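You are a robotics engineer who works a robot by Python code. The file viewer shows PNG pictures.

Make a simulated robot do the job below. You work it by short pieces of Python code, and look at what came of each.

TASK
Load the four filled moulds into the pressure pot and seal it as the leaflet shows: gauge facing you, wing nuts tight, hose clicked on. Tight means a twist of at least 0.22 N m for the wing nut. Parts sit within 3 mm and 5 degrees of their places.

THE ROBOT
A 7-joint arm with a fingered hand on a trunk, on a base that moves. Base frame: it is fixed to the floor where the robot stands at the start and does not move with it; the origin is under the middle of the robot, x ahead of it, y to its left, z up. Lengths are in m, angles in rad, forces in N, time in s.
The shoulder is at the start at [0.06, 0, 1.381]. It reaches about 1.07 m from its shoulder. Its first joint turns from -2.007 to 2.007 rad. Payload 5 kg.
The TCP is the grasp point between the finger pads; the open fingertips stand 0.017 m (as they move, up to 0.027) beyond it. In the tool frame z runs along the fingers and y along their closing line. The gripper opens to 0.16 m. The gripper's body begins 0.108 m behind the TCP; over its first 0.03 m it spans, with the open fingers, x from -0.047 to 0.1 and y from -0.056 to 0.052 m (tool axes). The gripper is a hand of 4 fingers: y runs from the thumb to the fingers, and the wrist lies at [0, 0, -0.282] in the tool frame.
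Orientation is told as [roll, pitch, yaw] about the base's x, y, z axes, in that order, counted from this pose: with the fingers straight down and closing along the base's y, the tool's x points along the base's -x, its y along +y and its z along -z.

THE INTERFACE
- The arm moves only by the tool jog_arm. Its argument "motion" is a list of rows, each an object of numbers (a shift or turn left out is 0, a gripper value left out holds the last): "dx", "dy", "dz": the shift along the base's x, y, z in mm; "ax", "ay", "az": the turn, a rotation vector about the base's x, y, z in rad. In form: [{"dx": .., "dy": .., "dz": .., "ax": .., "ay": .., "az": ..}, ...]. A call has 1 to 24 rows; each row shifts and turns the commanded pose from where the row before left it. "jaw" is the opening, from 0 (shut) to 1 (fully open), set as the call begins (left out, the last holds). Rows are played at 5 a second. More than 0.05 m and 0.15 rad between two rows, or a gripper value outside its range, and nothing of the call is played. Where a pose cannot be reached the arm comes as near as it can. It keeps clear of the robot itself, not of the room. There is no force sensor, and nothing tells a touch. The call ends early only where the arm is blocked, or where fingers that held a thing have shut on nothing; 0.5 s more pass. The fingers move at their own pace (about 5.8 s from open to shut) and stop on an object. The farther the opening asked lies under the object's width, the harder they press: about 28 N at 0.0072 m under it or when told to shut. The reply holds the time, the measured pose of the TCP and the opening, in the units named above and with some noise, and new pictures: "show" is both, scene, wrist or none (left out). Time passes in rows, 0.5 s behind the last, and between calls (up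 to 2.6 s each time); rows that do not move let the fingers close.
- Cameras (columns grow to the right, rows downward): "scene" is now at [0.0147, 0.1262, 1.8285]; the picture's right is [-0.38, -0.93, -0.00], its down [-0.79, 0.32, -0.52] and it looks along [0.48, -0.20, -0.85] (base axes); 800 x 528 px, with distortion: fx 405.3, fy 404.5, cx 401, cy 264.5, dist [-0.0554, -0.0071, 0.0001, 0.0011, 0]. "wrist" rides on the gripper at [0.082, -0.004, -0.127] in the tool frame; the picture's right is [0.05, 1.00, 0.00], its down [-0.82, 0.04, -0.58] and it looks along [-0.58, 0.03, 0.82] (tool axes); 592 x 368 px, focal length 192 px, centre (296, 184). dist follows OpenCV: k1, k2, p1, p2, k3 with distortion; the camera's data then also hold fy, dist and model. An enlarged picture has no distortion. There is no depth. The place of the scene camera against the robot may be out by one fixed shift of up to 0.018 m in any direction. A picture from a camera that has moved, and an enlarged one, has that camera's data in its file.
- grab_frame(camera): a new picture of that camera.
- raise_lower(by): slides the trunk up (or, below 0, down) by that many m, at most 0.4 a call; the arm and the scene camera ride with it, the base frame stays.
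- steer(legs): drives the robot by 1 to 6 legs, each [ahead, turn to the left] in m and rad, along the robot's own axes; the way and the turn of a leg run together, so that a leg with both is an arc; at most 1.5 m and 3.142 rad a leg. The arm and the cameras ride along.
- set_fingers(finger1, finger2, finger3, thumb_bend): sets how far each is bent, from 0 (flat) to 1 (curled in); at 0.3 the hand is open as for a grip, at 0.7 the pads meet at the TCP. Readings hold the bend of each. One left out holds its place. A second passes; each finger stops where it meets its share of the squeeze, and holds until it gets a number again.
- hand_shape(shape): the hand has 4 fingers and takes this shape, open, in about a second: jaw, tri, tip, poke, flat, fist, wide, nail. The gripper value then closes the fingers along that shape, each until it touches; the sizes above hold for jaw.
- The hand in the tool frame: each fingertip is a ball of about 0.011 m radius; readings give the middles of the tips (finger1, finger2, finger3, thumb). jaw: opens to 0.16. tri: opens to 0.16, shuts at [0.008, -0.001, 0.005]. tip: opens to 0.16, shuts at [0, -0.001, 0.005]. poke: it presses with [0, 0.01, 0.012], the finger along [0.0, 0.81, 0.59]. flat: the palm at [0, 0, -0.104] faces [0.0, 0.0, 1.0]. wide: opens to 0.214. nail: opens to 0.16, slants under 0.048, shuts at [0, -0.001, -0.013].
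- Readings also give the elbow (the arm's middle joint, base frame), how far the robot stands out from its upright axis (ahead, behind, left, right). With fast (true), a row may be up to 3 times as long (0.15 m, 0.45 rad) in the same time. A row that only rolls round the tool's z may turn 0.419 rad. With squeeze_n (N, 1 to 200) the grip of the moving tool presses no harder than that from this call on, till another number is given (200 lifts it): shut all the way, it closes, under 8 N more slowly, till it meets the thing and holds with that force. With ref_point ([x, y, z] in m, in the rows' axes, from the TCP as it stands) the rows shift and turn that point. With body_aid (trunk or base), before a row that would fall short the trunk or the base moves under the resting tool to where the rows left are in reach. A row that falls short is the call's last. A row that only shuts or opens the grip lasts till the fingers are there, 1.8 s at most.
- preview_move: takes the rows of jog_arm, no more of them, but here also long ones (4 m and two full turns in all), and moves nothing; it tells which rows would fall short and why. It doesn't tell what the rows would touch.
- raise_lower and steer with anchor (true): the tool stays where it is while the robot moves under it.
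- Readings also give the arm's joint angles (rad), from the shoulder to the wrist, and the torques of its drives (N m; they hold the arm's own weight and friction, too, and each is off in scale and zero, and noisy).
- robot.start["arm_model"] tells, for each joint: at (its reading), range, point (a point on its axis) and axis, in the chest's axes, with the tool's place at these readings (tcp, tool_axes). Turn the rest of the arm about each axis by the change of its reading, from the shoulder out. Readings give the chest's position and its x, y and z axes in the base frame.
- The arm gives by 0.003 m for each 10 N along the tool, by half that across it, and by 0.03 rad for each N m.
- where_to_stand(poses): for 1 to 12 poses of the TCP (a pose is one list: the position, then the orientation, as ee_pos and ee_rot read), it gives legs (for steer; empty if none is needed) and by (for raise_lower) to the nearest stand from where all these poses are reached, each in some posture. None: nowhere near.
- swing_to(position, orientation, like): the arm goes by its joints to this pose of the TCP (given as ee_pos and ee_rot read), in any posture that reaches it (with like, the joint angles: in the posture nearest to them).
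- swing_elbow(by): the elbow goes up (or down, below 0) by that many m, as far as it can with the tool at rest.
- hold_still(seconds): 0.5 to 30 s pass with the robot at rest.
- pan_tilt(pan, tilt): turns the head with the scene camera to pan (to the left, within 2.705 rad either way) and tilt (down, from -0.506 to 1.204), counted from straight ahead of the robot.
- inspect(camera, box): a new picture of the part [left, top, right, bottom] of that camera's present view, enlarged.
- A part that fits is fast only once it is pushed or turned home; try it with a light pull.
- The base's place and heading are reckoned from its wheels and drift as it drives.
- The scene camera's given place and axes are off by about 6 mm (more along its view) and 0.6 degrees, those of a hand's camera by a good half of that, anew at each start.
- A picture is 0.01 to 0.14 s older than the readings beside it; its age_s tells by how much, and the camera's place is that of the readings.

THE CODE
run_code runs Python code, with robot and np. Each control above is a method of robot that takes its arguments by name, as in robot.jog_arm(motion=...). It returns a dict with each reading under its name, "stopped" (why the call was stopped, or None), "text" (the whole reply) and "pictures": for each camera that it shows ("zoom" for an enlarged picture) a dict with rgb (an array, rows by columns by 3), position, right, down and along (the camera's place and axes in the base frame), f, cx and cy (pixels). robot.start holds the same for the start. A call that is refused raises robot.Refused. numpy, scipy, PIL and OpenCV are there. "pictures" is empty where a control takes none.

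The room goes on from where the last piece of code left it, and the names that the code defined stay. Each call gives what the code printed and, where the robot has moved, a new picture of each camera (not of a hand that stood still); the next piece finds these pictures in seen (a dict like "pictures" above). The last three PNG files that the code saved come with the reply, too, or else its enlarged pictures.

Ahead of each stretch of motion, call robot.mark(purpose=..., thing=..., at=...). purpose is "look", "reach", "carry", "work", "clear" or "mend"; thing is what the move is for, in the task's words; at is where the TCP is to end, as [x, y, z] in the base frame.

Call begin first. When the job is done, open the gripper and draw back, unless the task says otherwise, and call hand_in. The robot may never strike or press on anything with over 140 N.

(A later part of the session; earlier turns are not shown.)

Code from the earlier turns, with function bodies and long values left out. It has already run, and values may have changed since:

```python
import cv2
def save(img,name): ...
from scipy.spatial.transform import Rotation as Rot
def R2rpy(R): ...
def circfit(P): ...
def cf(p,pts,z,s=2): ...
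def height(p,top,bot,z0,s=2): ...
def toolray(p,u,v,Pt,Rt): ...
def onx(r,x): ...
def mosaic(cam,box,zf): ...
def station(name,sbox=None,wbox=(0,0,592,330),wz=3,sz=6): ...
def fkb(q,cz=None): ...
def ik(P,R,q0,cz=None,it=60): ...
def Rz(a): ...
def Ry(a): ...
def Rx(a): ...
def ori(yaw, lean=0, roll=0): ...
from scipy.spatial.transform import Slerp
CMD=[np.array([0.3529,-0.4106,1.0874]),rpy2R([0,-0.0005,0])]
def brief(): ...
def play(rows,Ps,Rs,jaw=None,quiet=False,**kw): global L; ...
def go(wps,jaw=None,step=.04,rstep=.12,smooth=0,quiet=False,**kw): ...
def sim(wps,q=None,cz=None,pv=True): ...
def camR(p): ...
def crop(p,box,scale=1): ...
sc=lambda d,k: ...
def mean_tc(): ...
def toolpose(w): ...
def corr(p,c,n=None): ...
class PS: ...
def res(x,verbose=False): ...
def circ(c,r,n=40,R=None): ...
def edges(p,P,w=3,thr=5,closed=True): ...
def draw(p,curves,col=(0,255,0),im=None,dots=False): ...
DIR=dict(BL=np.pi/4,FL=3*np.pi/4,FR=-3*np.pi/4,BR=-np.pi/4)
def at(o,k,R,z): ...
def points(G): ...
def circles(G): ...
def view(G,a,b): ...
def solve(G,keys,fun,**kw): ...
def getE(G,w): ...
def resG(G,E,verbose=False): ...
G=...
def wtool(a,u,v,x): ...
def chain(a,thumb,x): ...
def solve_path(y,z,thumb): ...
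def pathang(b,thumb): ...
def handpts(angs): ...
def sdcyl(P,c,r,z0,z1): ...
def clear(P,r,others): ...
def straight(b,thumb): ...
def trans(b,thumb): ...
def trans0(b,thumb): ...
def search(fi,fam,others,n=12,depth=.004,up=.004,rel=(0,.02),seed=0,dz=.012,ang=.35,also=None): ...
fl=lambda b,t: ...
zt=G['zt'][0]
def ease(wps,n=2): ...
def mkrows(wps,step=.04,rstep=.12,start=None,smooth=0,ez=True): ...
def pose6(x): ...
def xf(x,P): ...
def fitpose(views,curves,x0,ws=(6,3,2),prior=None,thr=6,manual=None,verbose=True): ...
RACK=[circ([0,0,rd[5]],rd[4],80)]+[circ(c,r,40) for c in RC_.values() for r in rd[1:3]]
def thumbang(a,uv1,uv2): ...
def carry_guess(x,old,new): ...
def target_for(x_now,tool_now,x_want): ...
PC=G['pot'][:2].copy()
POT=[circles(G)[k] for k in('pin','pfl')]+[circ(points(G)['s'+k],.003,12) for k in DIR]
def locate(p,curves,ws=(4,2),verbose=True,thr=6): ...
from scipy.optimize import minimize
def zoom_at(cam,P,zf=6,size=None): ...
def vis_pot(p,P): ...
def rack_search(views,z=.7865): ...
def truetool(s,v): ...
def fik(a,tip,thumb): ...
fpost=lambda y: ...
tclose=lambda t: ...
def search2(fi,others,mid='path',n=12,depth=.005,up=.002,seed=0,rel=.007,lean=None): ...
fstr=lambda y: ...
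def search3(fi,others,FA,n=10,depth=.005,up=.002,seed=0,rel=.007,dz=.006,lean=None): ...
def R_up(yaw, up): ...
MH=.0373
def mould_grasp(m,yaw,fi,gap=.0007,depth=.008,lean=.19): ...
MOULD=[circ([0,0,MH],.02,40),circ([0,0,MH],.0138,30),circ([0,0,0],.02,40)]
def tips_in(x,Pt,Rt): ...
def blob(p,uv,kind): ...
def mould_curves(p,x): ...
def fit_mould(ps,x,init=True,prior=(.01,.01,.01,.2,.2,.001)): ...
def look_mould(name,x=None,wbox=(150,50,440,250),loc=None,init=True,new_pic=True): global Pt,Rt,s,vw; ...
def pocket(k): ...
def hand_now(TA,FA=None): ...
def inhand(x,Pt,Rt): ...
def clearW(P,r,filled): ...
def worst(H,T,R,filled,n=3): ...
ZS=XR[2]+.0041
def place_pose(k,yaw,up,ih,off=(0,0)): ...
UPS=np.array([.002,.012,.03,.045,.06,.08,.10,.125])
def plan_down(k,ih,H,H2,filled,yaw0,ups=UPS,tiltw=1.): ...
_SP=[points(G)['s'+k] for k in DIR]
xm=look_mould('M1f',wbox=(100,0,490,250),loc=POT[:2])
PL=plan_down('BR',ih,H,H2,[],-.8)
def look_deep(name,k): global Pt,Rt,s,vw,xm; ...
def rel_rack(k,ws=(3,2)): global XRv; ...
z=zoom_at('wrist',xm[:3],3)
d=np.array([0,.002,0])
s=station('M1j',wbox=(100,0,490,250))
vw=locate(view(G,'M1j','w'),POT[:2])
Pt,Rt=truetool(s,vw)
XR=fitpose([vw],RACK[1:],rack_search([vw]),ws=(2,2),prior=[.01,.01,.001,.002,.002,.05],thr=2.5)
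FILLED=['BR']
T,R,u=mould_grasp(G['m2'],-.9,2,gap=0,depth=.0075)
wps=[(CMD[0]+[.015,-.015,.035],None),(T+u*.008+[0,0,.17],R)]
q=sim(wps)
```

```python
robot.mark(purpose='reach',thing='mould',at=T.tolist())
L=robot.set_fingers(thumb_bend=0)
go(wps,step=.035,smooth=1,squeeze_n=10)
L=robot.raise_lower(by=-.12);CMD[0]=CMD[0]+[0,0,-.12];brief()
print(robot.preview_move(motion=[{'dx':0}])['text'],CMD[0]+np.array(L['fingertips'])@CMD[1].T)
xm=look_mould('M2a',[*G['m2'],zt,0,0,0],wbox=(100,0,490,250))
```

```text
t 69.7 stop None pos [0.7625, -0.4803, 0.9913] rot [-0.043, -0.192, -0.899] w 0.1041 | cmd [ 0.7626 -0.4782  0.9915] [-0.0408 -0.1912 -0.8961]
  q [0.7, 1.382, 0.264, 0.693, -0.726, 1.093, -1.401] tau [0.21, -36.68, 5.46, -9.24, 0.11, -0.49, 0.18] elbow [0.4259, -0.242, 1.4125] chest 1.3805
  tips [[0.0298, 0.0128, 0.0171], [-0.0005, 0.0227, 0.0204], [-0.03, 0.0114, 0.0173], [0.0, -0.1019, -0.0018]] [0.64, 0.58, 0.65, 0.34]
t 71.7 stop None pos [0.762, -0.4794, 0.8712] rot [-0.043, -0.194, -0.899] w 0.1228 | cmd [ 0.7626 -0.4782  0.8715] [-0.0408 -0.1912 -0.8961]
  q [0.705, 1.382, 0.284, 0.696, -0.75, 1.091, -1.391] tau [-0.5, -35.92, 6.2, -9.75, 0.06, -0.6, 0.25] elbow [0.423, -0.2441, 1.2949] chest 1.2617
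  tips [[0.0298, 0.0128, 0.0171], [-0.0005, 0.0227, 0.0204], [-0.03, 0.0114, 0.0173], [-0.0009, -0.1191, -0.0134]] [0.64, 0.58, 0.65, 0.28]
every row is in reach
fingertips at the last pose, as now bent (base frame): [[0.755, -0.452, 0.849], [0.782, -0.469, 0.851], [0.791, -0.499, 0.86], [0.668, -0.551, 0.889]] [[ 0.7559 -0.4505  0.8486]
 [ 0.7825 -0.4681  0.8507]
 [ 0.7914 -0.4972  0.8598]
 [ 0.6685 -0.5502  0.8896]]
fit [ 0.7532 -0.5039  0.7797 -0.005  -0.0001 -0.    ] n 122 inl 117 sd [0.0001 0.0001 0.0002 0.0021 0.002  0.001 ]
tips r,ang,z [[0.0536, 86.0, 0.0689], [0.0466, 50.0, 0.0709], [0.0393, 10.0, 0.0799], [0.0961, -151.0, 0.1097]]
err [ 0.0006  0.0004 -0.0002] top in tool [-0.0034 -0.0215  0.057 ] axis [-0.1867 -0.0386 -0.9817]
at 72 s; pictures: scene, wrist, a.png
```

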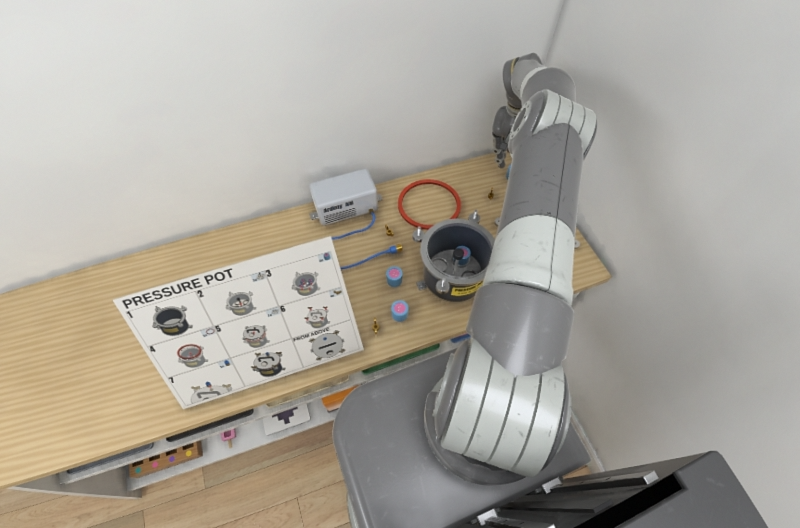

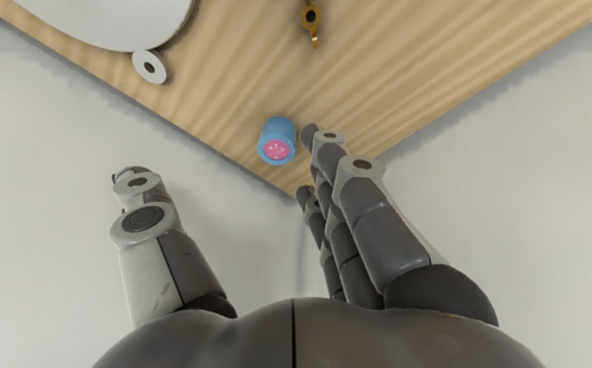

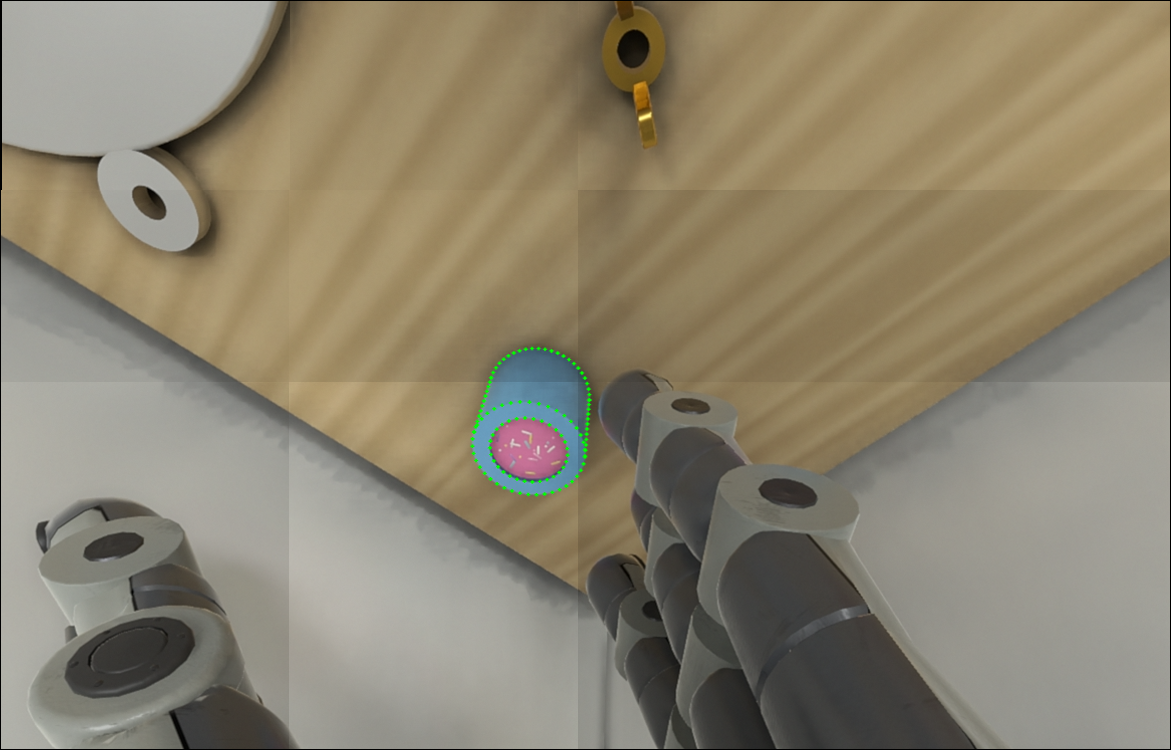

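```python
T,R,u=mould_grasp(xm[:2],-.9,2,gap=-.0005,depth=.008)
go([(T+u*.006+[0,0,.004],R,.009),(T+u*.0005,R,.003)])
L=robot.set_fingers(thumb_bend=1)
go([(T,None,.001)]+[(T,None)]*8,squeeze_n=4)
xm=look_mould('M2b',xm)
```

```text
t 73.9 stop None pos [0.755, -0.4799, 0.8215] rot [-0.043, -0.194, -0.899] w 0.1227 | cmd [ 0.7549 -0.4802  0.821 ] [-0.0408 -0.1912 -0.8961]
  q [0.705, 1.473, 0.278, 0.648, -0.74, 1.038, -1.381] tau [0.01, -35.89, 5.27, -10.08, 0.06, -0.4, 0.24] elbow [0.4249, -0.2425, 1.2628] chest 1.2616
  tips [[0.0298, 0.0128, 0.0171], [-0.0005, 0.0227, 0.0204], [-0.03, 0.0114, 0.0173], [-0.0009, -0.1191, -0.0134]] [0.64, 0.58, 0.65, 0.28]
t 77.4 stop None pos [0.7549, -0.4802, 0.8216] rot [-0.043, -0.194, -0.899] w 0.0453 | cmd [ 0.7544 -0.4802  0.821 ] [-0.0408 -0.1912 -0.8961]
  q [0.705, 1.473, 0.278, 0.646, -0.74, 1.038, -1.381] tau [-0.39, -36.9, 5.74, -9.78, 0.17, -0.53, 0.26] elbow [0.4249, -0.2425, 1.2628] chest 1.2616
  tips [[0.0298, 0.0128, 0.0171], [-0.0005, 0.0227, 0.0204], [-0.0297, 0.0117, 0.0169], [-0.0003, -0.0406, 0.0126]] [0.64, 0.58, 0.65, 0.35]
fit [ 0.7553 -0.5031  0.7804 -0.0144  0.0357 -0.0001] n 116 inl 102 sd [0.0001 0.0001 0.0001 0.002  0.0019 0.001 ]
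tips r,ang,z [[0.0506, 97.0, 0.0178], [0.0381, 58.0, 0.0206], [0.0288, 7.0, 0.03], [0.0314, -171.0, 0.0284]]
err [ 0.0016 -0.0002 -0.0004] top in tool [-0.0168 -0.0131  0.0069] axis [-0.2025 -0.0032 -0.9793]
at 77 s; pictures: scene, wrist, a.png
```

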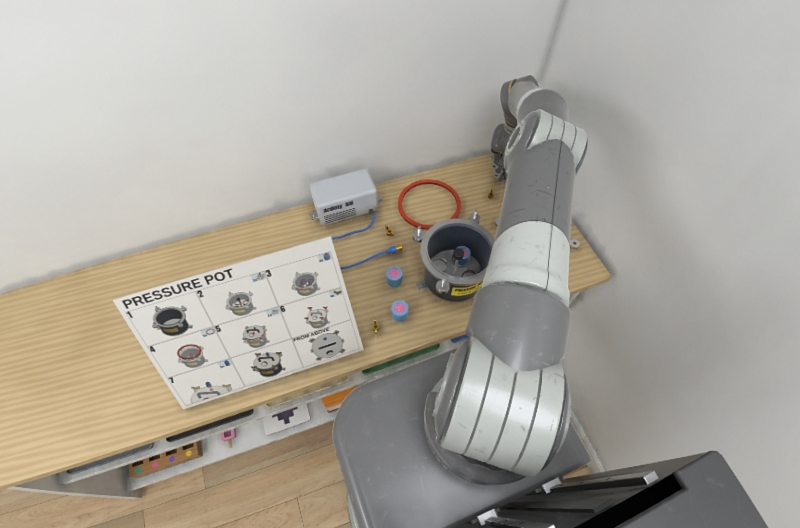

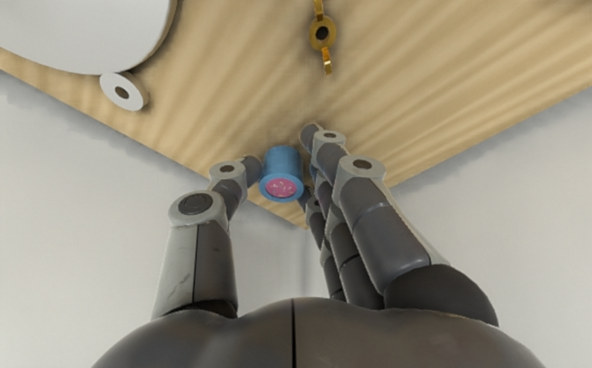

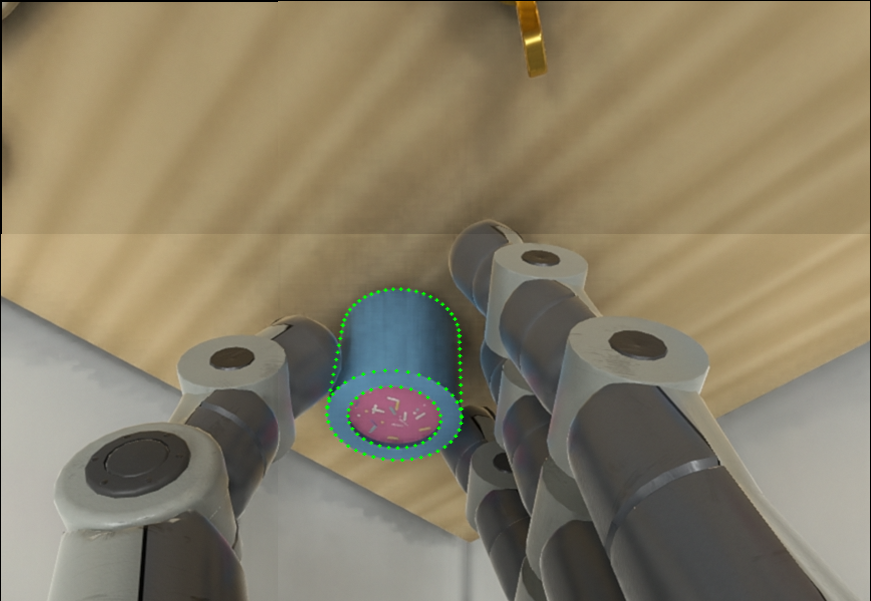

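```python
robot.mark(purpose='carry',thing='mould',at=[*pocket('BL').round(3).tolist(),0.83])
go([(CMD[0],None),(CMD[0]+[0,0,.008],None,.004),(CMD[0]+[-.015,.012,.05],None,.015)])
xm=look_mould('M2c')
```

```text
t 79.7 stop None pos [0.7397, -0.4696, 0.8701] rot [-0.043, -0.194, -0.899] w 0.0413 | cmd [ 0.7394 -0.4682  0.871 ] [-0.0408 -0.1912 -0.8961]
  q [0.735, 1.286, 0.272, 0.902, -0.73, 0.97, -1.309] tau [-0.42, -35.89, 7.21, -10.19, 0.17, -0.4, 0.21] elbow [0.4117, -0.2479, 1.332] chest 1.2616
  tips [[0.0298, 0.0128, 0.0171], [-0.0005, 0.0227, 0.0204], [-0.0305, 0.015, 0.0178], [0.0, -0.0354, 0.0116]] [0.64, 0.58, 0.63, 0.36]
fit [ 0.743  -0.4889  0.8305 -0.0151  0.1038  0.0008] n 107 inl 101 sd [0.0001 0.0001 0.0001 0.0019 0.0019 0.001 ]
tips r,ang,z [[0.0484, 101.0, 0.0169], [0.034, 61.0, 0.0216], [0.0279, 5.0, 0.031], [0.0312, -172.0, 0.0271]]
err [ 0.0025 -0.0007 -0.0004] top in tool [-0.0174 -0.0079  0.0068] axis [-0.2427  0.0495 -0.9688]
at 80 s; pictures: scene, wrist, a.png
```

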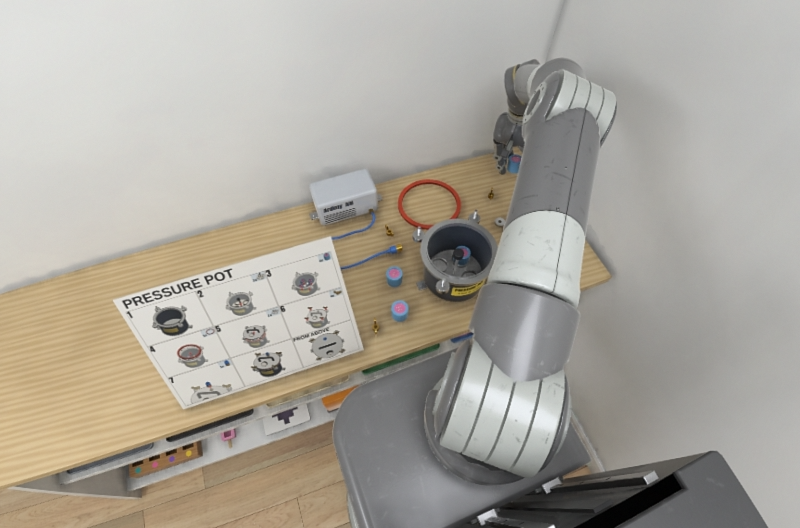

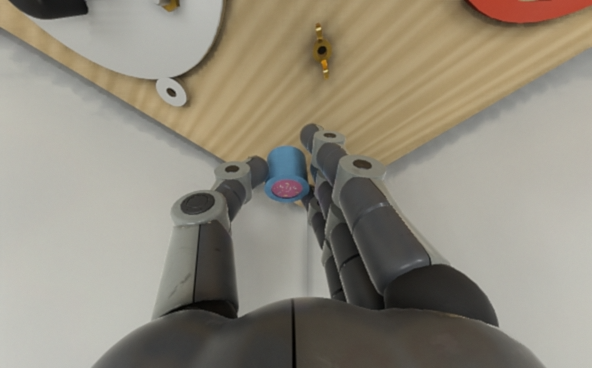

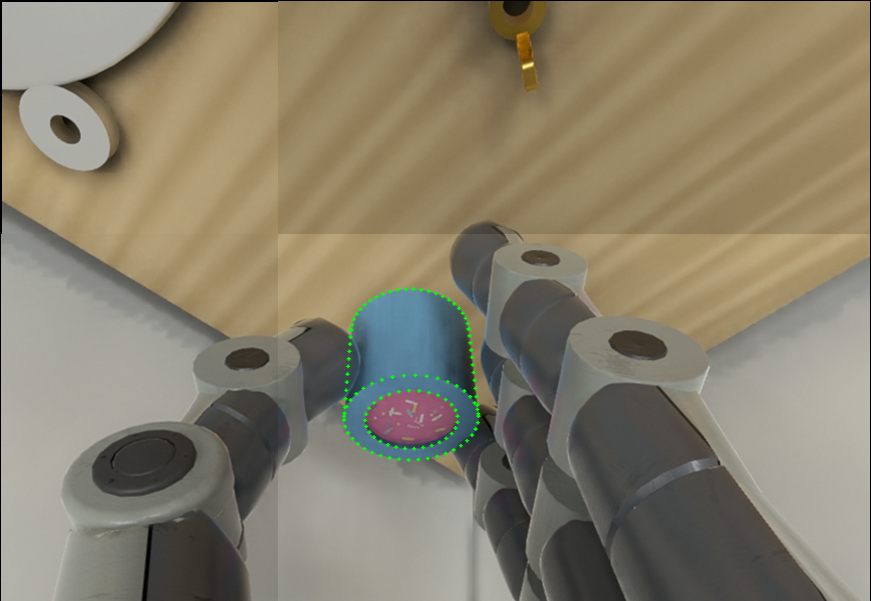

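```python
TA=thumbang('M2c',(143,461),(247,359))
ih=inhand(xm,Pt,Rt);H=hand_now(TA);H2=hand_now(TA+[-5,0,0])
PL=plan_down('BL',ih,H,H2,FILLED,.85)
T,R=PL[-1];mid=Slerp([0,1],Rot.from_matrix([CMD[1],R]))(.65).as_matrix()
wps=[(T+[.085,-.12,.05],mid),(T+[.005,-.01,.04],R),(T,R,.014),PL[-2]+(.012,)]
sim(wps+[PL[0]]);
```

```text
M2c [-0.057  -0.0487] [-0.0491 -0.0066] [-0.0354, 0.0116] [0.0547 0.0428 0.0228] -20.0 [30.6 26.5]
0.002 [0.8722 0.     0.     0.     0.    ] [(-0.9, 'BR:d4'), (0.2, 'FL:d1'), (0.9, 'rod:d1'), (1.9, 'stud:ca')]
0.012 [0.8722 0.     0.     0.     0.    ] [(0.9, 'rod:d1'), (1.9, 'stud:ca'), (2.7, 'BR:d4'), (3.3, 'wall:d3')]
0.03 [ 0.8292 -4.4104 -0.8608  0.012  -0.0182] [(5.5, 'wall:d3'), (5.9, 'rod:d1'), (7.3, 'knob:d1'), (9.3, 'wall:d4')]
0.045 [ 0.7977 -6.8107 -0.6524  0.0142 -0.0193] [(5.7, 'wall:d3'), (6.7, 'knob:d1'), (9.2, 'rod:d1'), (13.0, 'knob:d4')]
0.06 [ 0.7709 -8.4189  0.0464  0.0137 -0.0171] [(5.0, 'knob:d1'), (5.1, 'wall:d3'), (7.8, 'knob:d4'), (11.9, 'rod:d1')]
0.08 [ 0.7575 -8.9704  0.7053  0.0132 -0.0119] [(4.4, 'wall:d3'), (4.5, 'knob:d1'), (9.3, 'knob:d4'), (13.2, 'rod:d1')]
0.1 [ 0.7573 -8.3461  1.5373  0.0054 -0.0047] [(11.8, 'wall:d3'), (12.9, 'knob:d1'), (20.5, 'rod:d1'), (20.6, 'wall:d2')]
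0.125 [ 0.7573 -8.3535  1.5272  0.0031 -0.0027] [(34.1, 'wall:d3'), (35.0, 'wall:d2'), (35.1, 'knob:d1'), (40.4, 'rod:d1')]
released [(-1.0, 'wall:d4'), (-0.1, 'BR:d4'), (0.2, 'FL:d1'), (0.9, 'rod:d1')]
[ 0.597  -0.2841  1.0057] q [ 1.23  0.73  0.76  1.9  -0.73  0.71 -2.13] err 0.0000 elbow [ 0.239 -0.253  1.532]
[ 0.517  -0.1741  0.9957] q [ 1.42  0.71  0.98  2.2  -0.78  0.67 -2.55] err 0.0000 elbow [ 0.193 -0.26   1.542]
[ 0.512  -0.1641  0.9557] q [ 1.33  0.75  0.88  2.22 -0.83  0.55 -2.45] err 0.0000 elbow [ 0.216 -0.268  1.527]
[ 0.512  -0.1642  0.9306] q [ 1.28  0.79  0.81  2.21 -0.87  0.49 -2.4 ] err 0.0000 elbow [ 0.231 -0.275  1.513]
[ 0.5214 -0.1676  0.8327] q [ 1.11  1.    0.61  2.09 -1.    0.38 -2.39] err 0.0000 elbow [ 0.293 -0.298  1.442]
every row is in reach
fingertips at the last pose, as now bent (base frame): [[0.495, -0.18, 0.81], [0.506, -0.15, 0.815], [0.531, -0.133, 0.823], [0.549, -0.189, 0.82]]
at 80 s; pictures: scene, wrist
```

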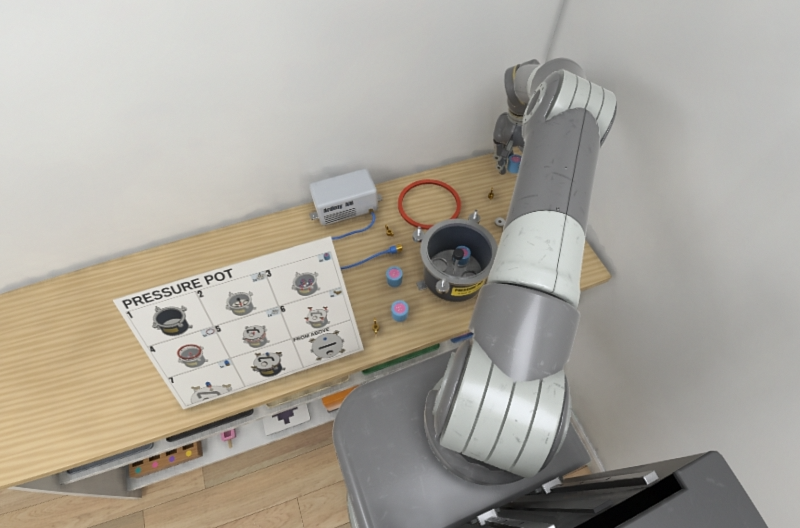

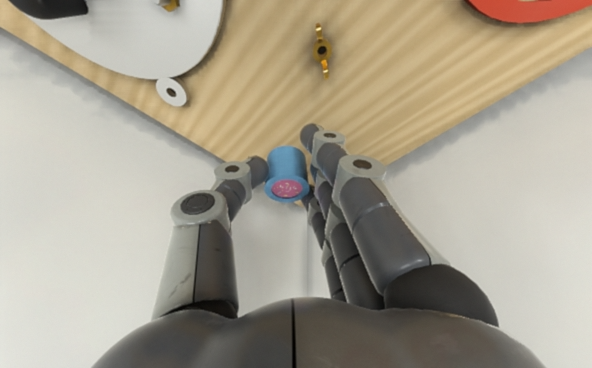

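```python
def clearW(P,r,filled):
    Q=P-[*PC,zt];rad=np.hypot(Q[:,0],Q[:,1]);a=np.maximum(.0757-rad,rad-.092);b=Q[:,2]-.1232
    D={'wall':np.hypot(np.maximum(a,0),np.maximum(b,0))+np.minimum(np.maximum(a,b),0),'knob':sdcyl(P,XR,.0127,XR[2]+.088,XR[2]+.102),'rod':sdcyl(P,XR,.004,0,XR[2]+.1)}
    D['stud']=np.min([sdcyl(P,c,.004,0,zt+.146) for c in _SP],0)
    for k in DIR:
        c=at([XR[0],XR[1],XR[5]],k,.0438,0);D[k]=sdcyl(P,c,.02,0,XR[2]+.0041+MH) if k in filled else sdcyl(P,c,.024,0,XR[2]+.0122)
    return {k:v-r for k,v in D.items()}
def plan_down(k,ih,H,H2,filled,yaw0,up0=.003,tiltw=1.,fw=150):
    ups=UPS.copy();ups[0]=up0
    Rm=R_up(0,ih[1][:2]);MP=ih[0]+np.vstack([circ([0,0,z],.02,16) for z in(0,.018,MH)])@Rm
    def pose(v,up):
        R=Rot.from_rotvec([v[3],v[4],0]).as_matrix()@Rz(v[0])@Rm;return np.r_[pk+v[1:3]/20,ZS+up]-R@ih[0],R
    pk=pocket(k)
    def V(x): return np.vstack([[x[0],0,0,x[1],x[2]]]*2+[x[3:].reshape(-1,5)])
    def cl(v,up,H):
        T,R=pose(v,up);D=clearW(H[0]@R.T+T,H[1],filled);M=clearW(MP@R.T+T,0,filled)
        return np.concatenate([D[q]+(0 if q in filled or len(q)>2 else .002) for q in D]+[M['wall'],M['knob'],M['stud']])
    def f(x):
        v=V(x);c=sum(np.exp(-np.clip(cl(v[i],up,H),-.02,.03)/.0015).sum()**.5 for i,up in enumerate(ups))+np.exp(-cl(v[0],ups[0],H2)/.0015).sum()**.5
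        return c+40*(np.diff(v,axis=0)**2).sum()+tiltw*10*(v[:,3:]**2).sum()+fw*(x[1:3]**2).sum()
    x=minimize(f,np.r_[yaw0,0,0,np.tile([yaw0,0,0,0,0],len(ups)-2)],method='L-BFGS-B',options=dict(maxiter=80)).x;v=V(x)
    for i,up in enumerate(ups): print(up,v[i]*[1,50,50,1,1],worst(H,*pose(v[i],up),filled,4))
    print('released',worst(H2,*pose(v[0],ups[0]),filled,5))
    return [pose(v[i],up) for i,up in enumerate(ups)]
PL=plan_down('BL',ih,H,H2,FILLED,.85)
```

```text
0.003 [ 0.8798  0.      0.     -0.0493 -0.0282] [(0.6, 'FL:d1'), (1.1, 'BR:d4'), (1.4, 'rod:d1'), (2.4, 'wall:d3')]
0.012 [ 0.8798  0.      0.     -0.0493 -0.0282] [(1.4, 'rod:d1'), (2.4, 'wall:d3'), (4.6, 'BR:d4'), (4.8, 'stud:ca')]
0.03 [ 0.84   -4.1115 -0.9866 -0.0055 -0.0414] [(5.5, 'wall:d3'), (5.6, 'rod:d1'), (8.2, 'knob:d1'), (11.1, 'wall:d4')]
0.045 [ 0.8077 -6.3583 -0.5924  0.0115 -0.0422] [(5.8, 'wall:d3'), (7.0, 'knob:d1'), (8.8, 'rod:d1'), (12.9, 'knob:d4')]
0.06 [ 0.7785 -7.9764  0.2902  0.0178 -0.0387] [(5.1, 'knob:d1'), (5.2, 'wall:d3'), (7.9, 'knob:d4'), (11.6, 'rod:d1')]
0.08 [ 0.7622 -8.7035  0.9983  0.0207 -0.0312] [(4.4, 'knob:d1'), (4.5, 'wall:d3'), (9.2, 'knob:d4'), (13.1, 'rod:d1')]
0.1 [ 0.7619 -8.1305  1.7783  0.0136 -0.0206] [(12.0, 'wall:d3'), (12.2, 'knob:d1'), (19.9, 'rod:d1'), (20.5, 'wall:d2')]
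0.125 [ 0.7619 -8.1374  1.7687  0.011  -0.0165] [(34.3, 'knob:d1'), (34.3, 'wall:d3'), (34.7, 'wall:d2'), (39.7, 'rod:d1')]
released [(0.6, 'FL:d1'), (1.2, 'BR:d4'), (1.4, 'rod:d1'), (2.4, 'wall:d3'), (2.8, 'wall:d4')]
at 80 s; pictures: none, as the robot has not moved
```

```python
T,R=PL[-1];mid=Slerp([0,1],Rot.from_matrix([CMD[1],R]))(.7).as_matrix()
go([(T+[.085,-.12,.05],mid),(T+[.005,-.01,.04],R),(T,R,.014),PL[-2]+(.012,)],step=.03,smooth=2)
xm=look_mould('M2d',wbox=(100,0,490,250),loc=POT[:2])
ih2=inhand(xm,Pt,Rt);print(ih2[0]-ih[0],ih2[1]-ih[1])
if np.abs(ih2[0]-ih[0]).max()<.0012 and np.abs(Pt-CMD[0]).max()<.0025:
    ih=ih2;PL=plan_down('BL',ih,H,H2,FILLED,.85)
    go(PL[2:-2][::-1]+[PL[1]+(.005,)],step=.007)
    look_deep('M2e','BL');off=rel_rack('BL')
```

```text
t 84.6 stop None pos [0.5109, -0.1672, 0.9295] rot [0.043, -0.27, 0.758] w 0.0413 | cmd [ 0.5116 -0.1643  0.9302] [ 0.0467 -0.2695  0.7567]
  q [1.316, 0.805, 0.822, 2.225, -0.89, 0.482, -2.405] tau [-0.16, -19.68, 13.45, -2.52, 0.55, -0.5, 0.29] elbow [0.224, -0.2781, 1.5114] chest 1.2615
  tips [[0.0298, 0.0128, 0.0171], [-0.0005, 0.0227, 0.0204], [-0.0305, 0.015, 0.0178], [0.0, -0.0354, 0.0116]] [0.64, 0.58, 0.63, 0.36]
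loc [-0.0003 -0.0006  0.0005  0.0004  0.0011 -0.    ] 123 107
fit [ 0.5292 -0.1607  0.8906  0.0072 -0.018   1.6733] n 113 inl 102 sd [0.0001 0.0001 0.0001 0.0021 0.0021 0.001 ]
tips r,ang,z [[0.048, 101.0, 0.0164], [0.0338, 60.0, 0.0212], [0.028, 4.0, 0.0308], [0.0311, -171.0, 0.0268]]
err [-0.0015 -0.0038 -0.0003] top in tool [-0.0171 -0.0078  0.0065] axis [-0.2472  0.049  -0.9677]
[ 0.0004  0.0001 -0.0004] [-0.0044 -0.0006  0.0011]
at 85 s; pictures: scene, wrist, a.png
```

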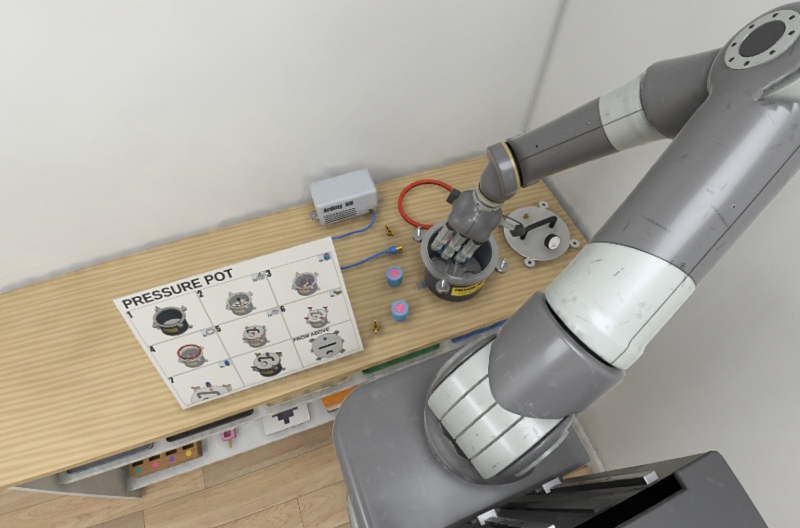

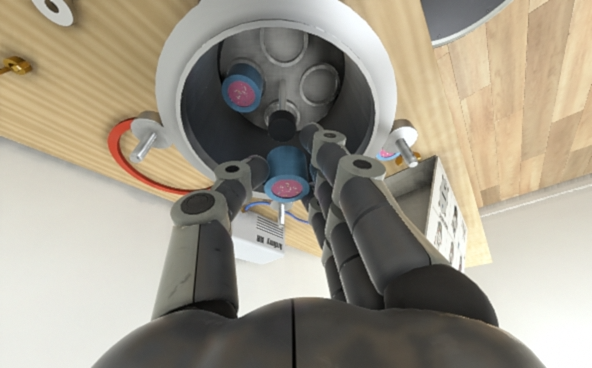

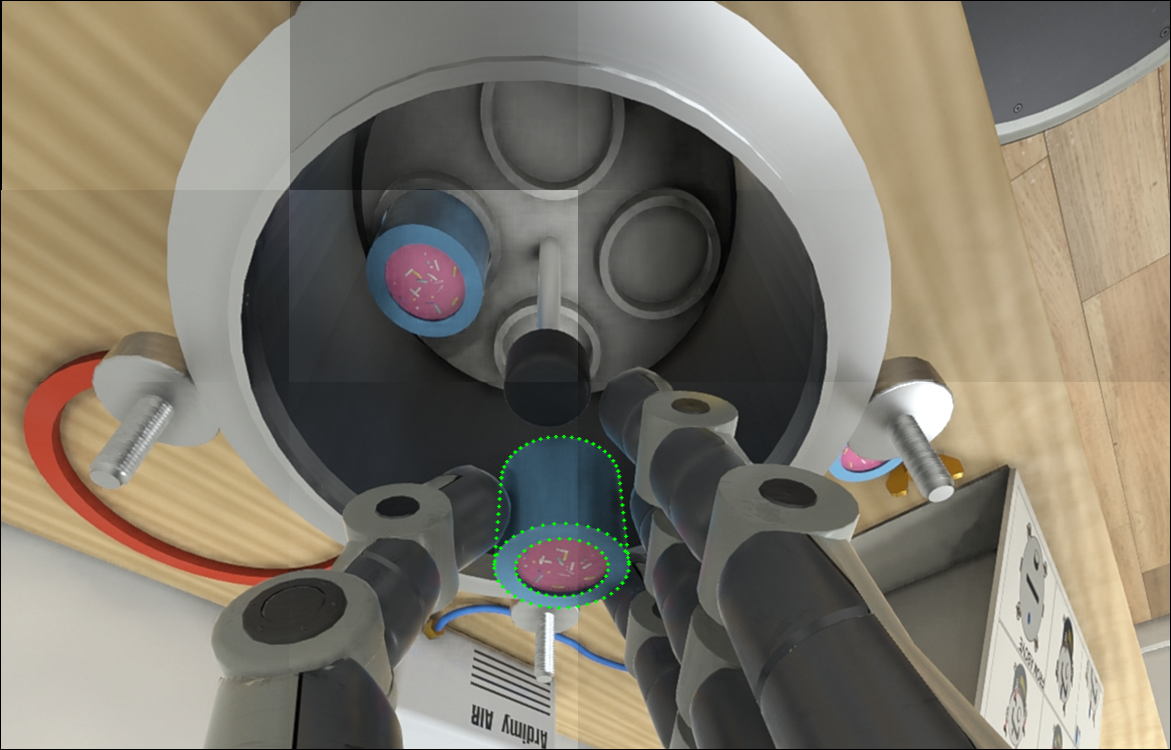

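```python
ih=ih2;PL=plan_down('BL',ih,H,H2,FILLED,.85)
go([(PL[-3][0]+[-.0005,.001,0],PL[-3][1],.005)]+PL[2:-3][::-1],step=.006)
look_deep('M2e','BL');off=rel_rack('BL')
```

```text
0.003 [ 0.8773  0.      0.     -0.0469 -0.0278] [(0.1, 'FL:d1'), (1.1, 'BR:d4'), (1.4, 'rod:d1'), (2.2, 'wall:d3')]
0.012 [ 0.8773  0.      0.     -0.0469 -0.0278] [(1.4, 'rod:d1'), (2.2, 'wall:d3'), (4.6, 'BR:d4'), (4.6, 'stud:ca')]
0.03 [ 0.8378 -4.1732 -1.0601 -0.0038 -0.0409] [(5.3, 'wall:d3'), (5.4, 'rod:d1'), (8.3, 'knob:d1'), (10.4, 'stud:ca')]
0.045 [ 0.8057 -6.4188 -0.6865  0.0129 -0.0419] [(5.6, 'wall:d3'), (7.0, 'knob:d1'), (8.6, 'rod:d1'), (13.2, 'knob:d4')]
0.06 [ 0.7765 -8.0416  0.1979  0.019  -0.0385] [(5.0, 'wall:d3'), (5.1, 'knob:d1'), (8.1, 'knob:d4'), (11.5, 'rod:d1')]
0.08 [ 0.7598 -8.7982  0.9148  0.0221 -0.0313] [(4.4, 'knob:d1'), (4.4, 'wall:d3'), (9.2, 'knob:d4'), (13.1, 'rod:d1')]
0.1 [ 0.7594 -8.2132  1.7189  0.0146 -0.0206] [(11.8, 'knob:d1'), (11.8, 'wall:d3'), (19.6, 'rod:d1'), (20.3, 'wall:d2')]
0.125 [ 0.7594 -8.2199  1.7097  0.0117 -0.0165] [(33.9, 'knob:d1'), (34.0, 'wall:d3'), (34.4, 'wall:d2'), (39.3, 'rod:d1')]
released [(0.1, 'FL:d1'), (1.3, 'BR:d4'), (1.4, 'rod:d1'), (2.2, 'wall:d3'), (2.6, 'wall:d4')]
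t 88.1 stop None pos [0.5148, -0.1696, 0.8592] rot [0.015, -0.275, 0.835] w 0.0413 | cmd [ 0.5156 -0.1677  0.8597] [ 0.0165 -0.2744  0.8402]
  q [1.173, 0.929, 0.635, 2.168, -1.0, 0.323, -2.34] tau [-0.92, -22.09, 12.85, -0.19, 0.54, -0.57, 0.23] elbow [0.269, -0.2963, 1.4701] chest 1.2615
  tips [[0.0298, 0.0128, 0.0171], [-0.0005, 0.0227, 0.0204], [-0.0305, 0.015, 0.0178], [0.0, -0.0354, 0.0116]] [0.64, 0.58, 0.63, 0.36]
loc [ 0.0002 -0.0005 -0.0003 -0.      0.0019 -0.0028] 150 102
err [-0.0012 -0.0031  0.0001] [ 0.0009 -0.0016 -0.0062] mould off [-0.0053 -0.0042  0.0301] [-0.0031 -0.0425]
[(5.2, 'rod:d1'), (8.6, 'wall:d3'), (8.7, 'knob:d1'), (10.4, 'wall:d4')]
fit [ 0.507  -0.1882  0.7867  0.0001  0.0004 -0.0462] n 198 inl 127 sd [0.     0.0001 0.0001 0.0011 0.001  0.0008]
off vs rack [-0.0054 -0.0039  0.03  ] rack-pot [-0.0005  0.0005]
at 88 s; pictures: scene, wrist, a.png
```

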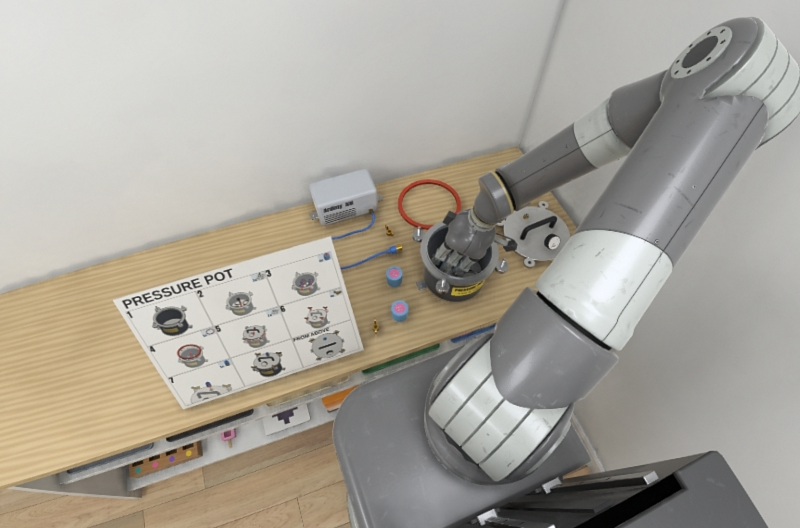

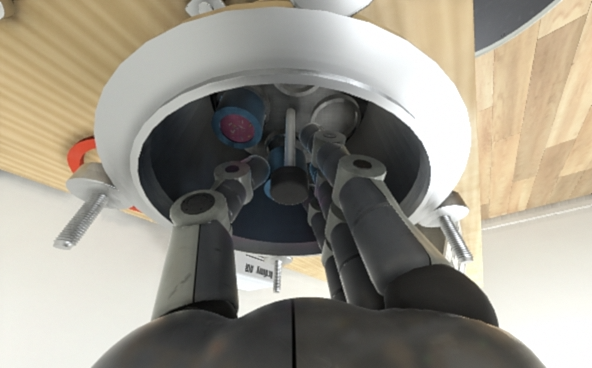

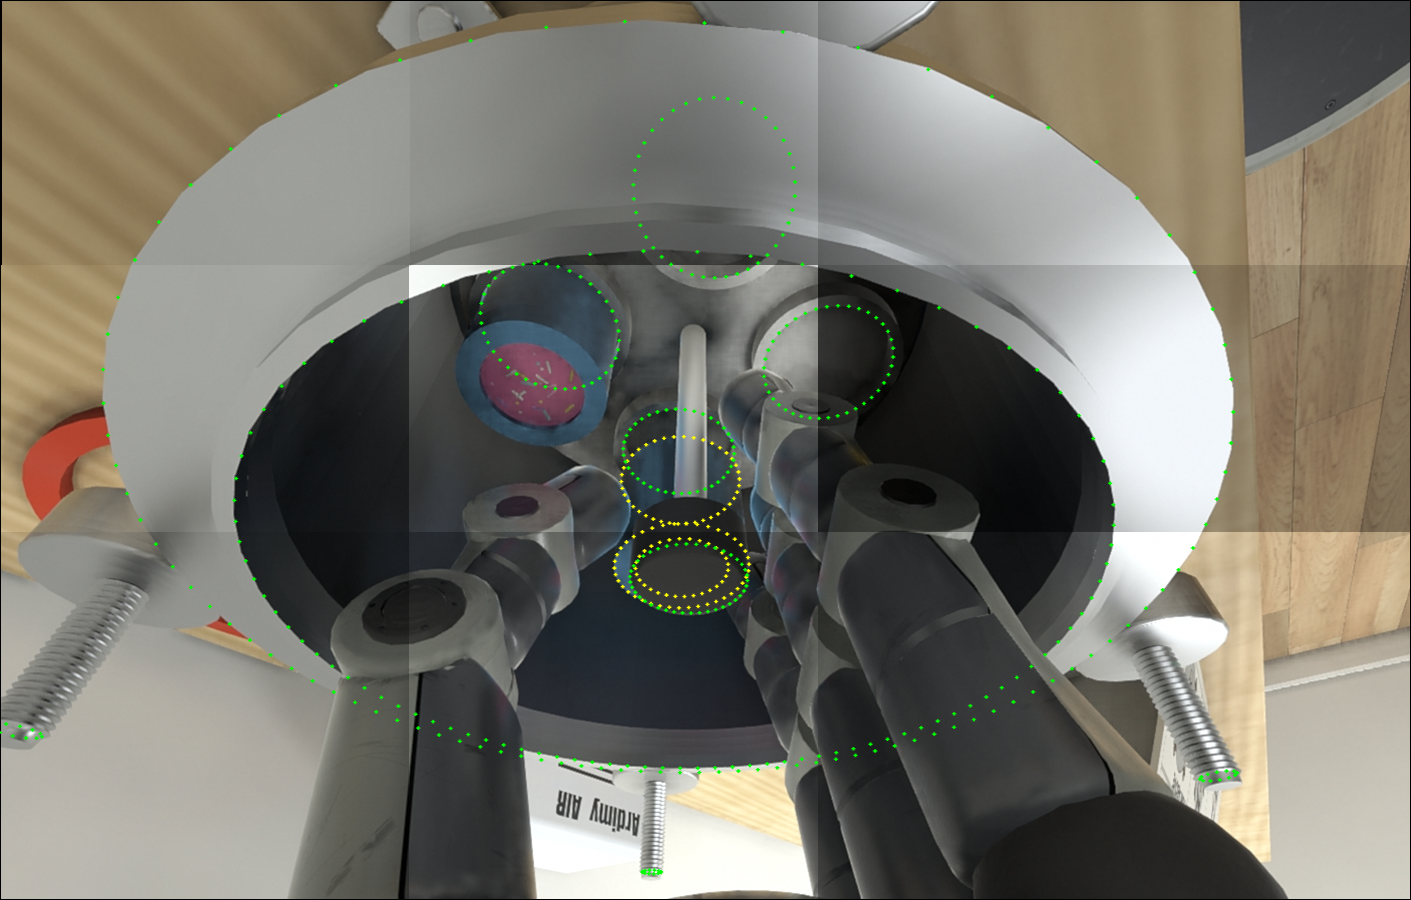

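```python
err=Pt-CMD[0]
go([(PL[1][0]-err*.9,PL[1][1],.004)])
look_deep('M2f','BL');off=rel_rack('BL')
z=zoom_at('wrist',xm[:3]);save(draw(crop(z,(0,0,600,400),2),[xf(xm,c) for c in MOULD[::2]],dots=True),'b.png')
```

```text
t 89.3 stop None pos [0.5214, -0.1641, 0.8436] rot [-0.005, -0.237, 0.881] w 0.0413 | cmd [ 0.5218 -0.1629  0.8422] [-0.0024 -0.2315  0.8836]
  q [1.049, 0.929, 0.548, 2.152, -1.042, 0.272, -2.26] tau [0.0, -22.65, 11.32, -0.91, 0.41, -0.54, 0.23] elbow [0.3009, -0.2774, 1.4633] chest 1.2615
  tips [[0.0298, 0.0128, 0.0171], [-0.0005, 0.0227, 0.0204], [-0.0305, 0.015, 0.0178], [0.0, -0.0354, 0.0116]] [0.64, 0.58, 0.63, 0.36]
loc [-0.001  -0.0012  0.001   0.0019 -0.0006 -0.0006] 94 67
err [-0.0009 -0.0019  0.0007] [ 0.0025 -0.0047 -0.0037] mould off [0.0004 0.0009 0.0127] [-0.0445 -0.0323]
[(1.2, 'wall:d3'), (1.9, 'rod:d1'), (5.5, 'stud:ca'), (5.6, 'BR:d4')]
fit [ 0.5071 -0.1881  0.7866 -0.0023 -0.0027 -0.0457] n 216 inl 144 sd [0.     0.     0.0001 0.0009 0.0009 0.0006]
off vs rack [0.0003 0.0012 0.0126] rack-pot [-0.0004  0.0006]
at 89 s; pictures: scene, wrist, a.png, b.png
```

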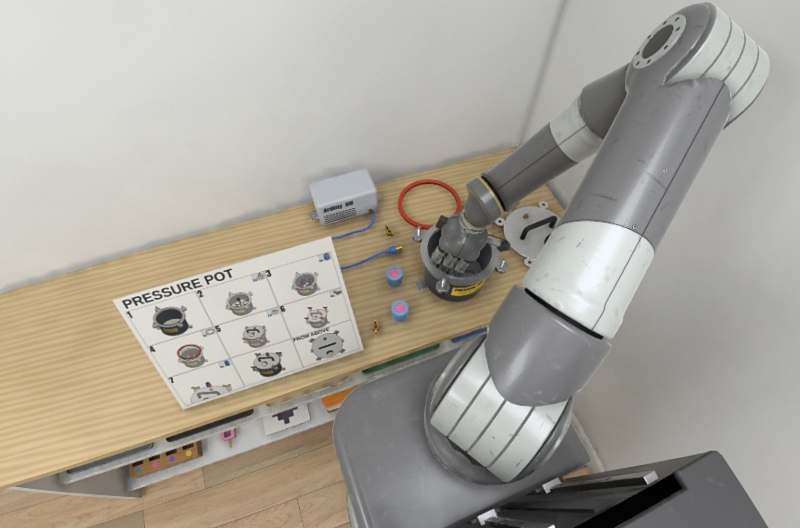

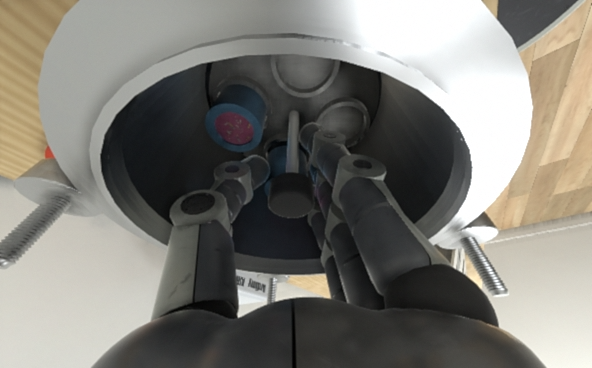

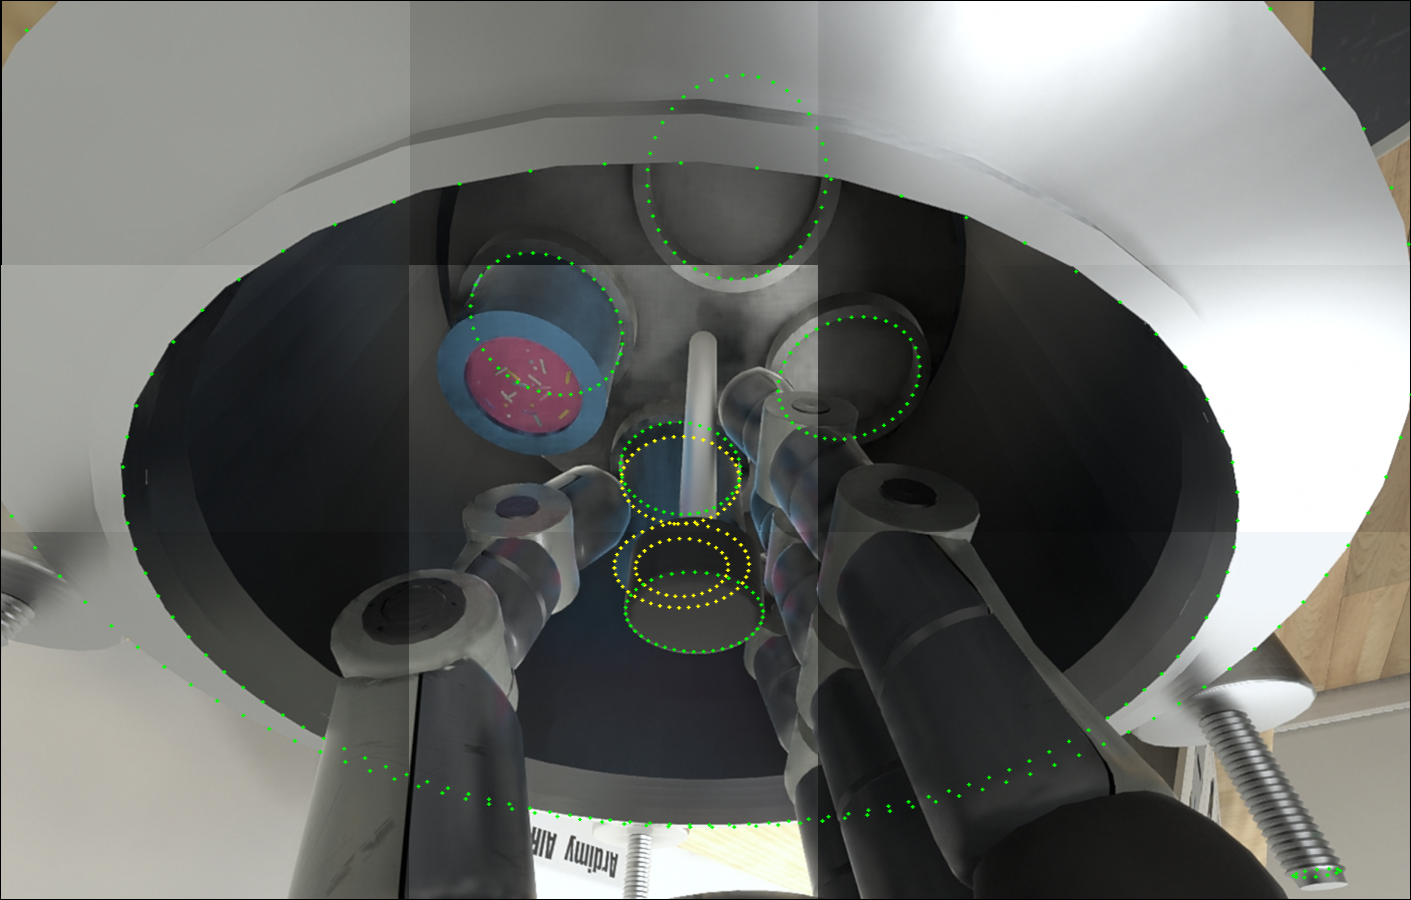

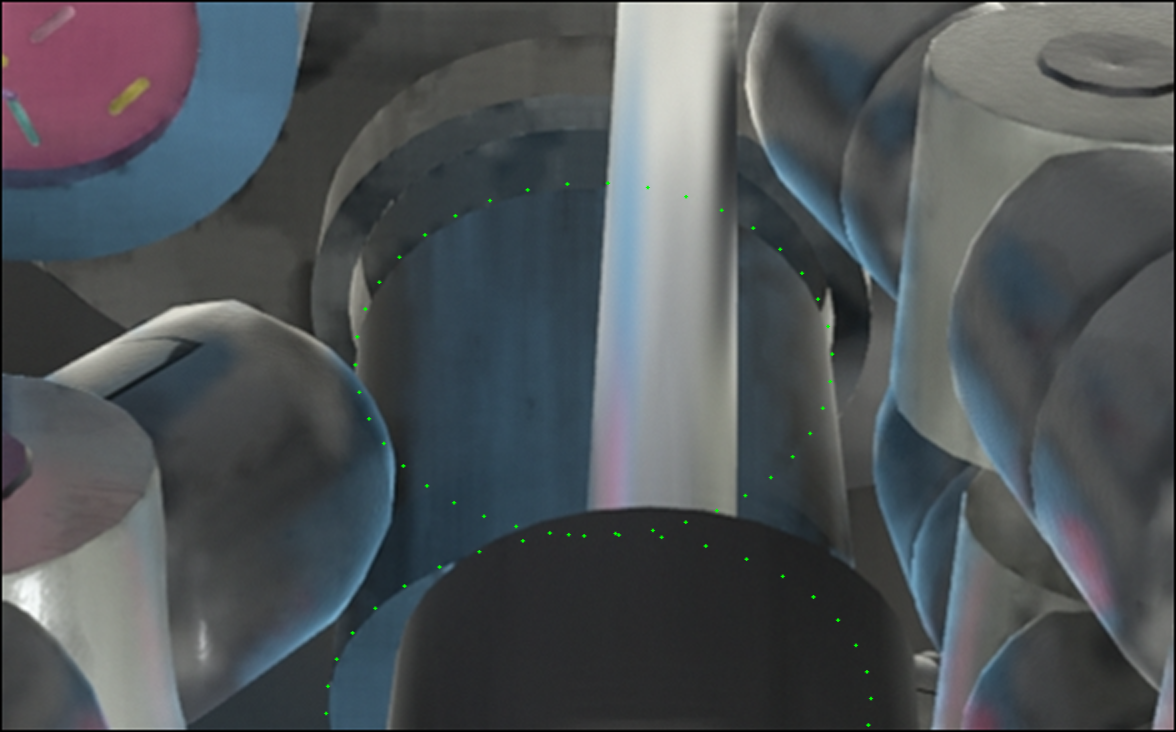

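```python
go([(CMD[0]-off+[0,0,.0108],None,.0012),(CMD[0]-off+[0,0,.0035],None,.002)])
look_deep('M2g','BL');off=rel_rack('BL')
z=zoom_at('wrist',xm[:3]);save(draw(crop(z,(0,0,600,400),2),[xf(xm,c) for c in MOULD[::2]],dots=True),'b.png')
```

```text
t 91.0 stop None pos [0.5192, -0.1642, 0.8344] rot [-0.007, -0.235, 0.881] w 0.0413 | cmd [ 0.5215 -0.164   0.833 ] [-0.0024 -0.2315  0.8836]
  q [1.031, 0.944, 0.522, 2.142, -1.051, 0.251, -2.246] tau [-0.82, -23.2, 10.53, -1.09, 0.35, -0.5, 0.28] elbow [0.3094, -0.2774, 1.4614] chest 1.2615
  tips [[0.0298, 0.0128, 0.0171], [-0.0005, 0.0227, 0.0204], [-0.0305, 0.015, 0.0178], [0.0, -0.0354, 0.0116]] [0.64, 0.58, 0.63, 0.36]
loc [-0.0006 -0.0003  0.0009  0.0008  0.0006  0.    ] 97 70
err [-0.0017 -0.0022  0.0008] [ 0.0015 -0.0051 -0.0028] mould off [-0.0006 -0.0006  0.0037] [-0.0455 -0.0328]
[(0.4, 'BR:d4'), (0.5, 'FL:d1'), (1.6, 'rod:d1'), (3.0, 'wall:d3')]
fit [ 0.5071 -0.1881  0.7866 -0.0005 -0.003  -0.044 ] n 202 inl 129 sd [0.     0.     0.0001 0.0007 0.0008 0.0006]
off vs rack [-0.0007 -0.0004  0.0036] rack-pot [-0.0004  0.0005]
at 91 s; pictures: scene, wrist, a.png, b.png
```

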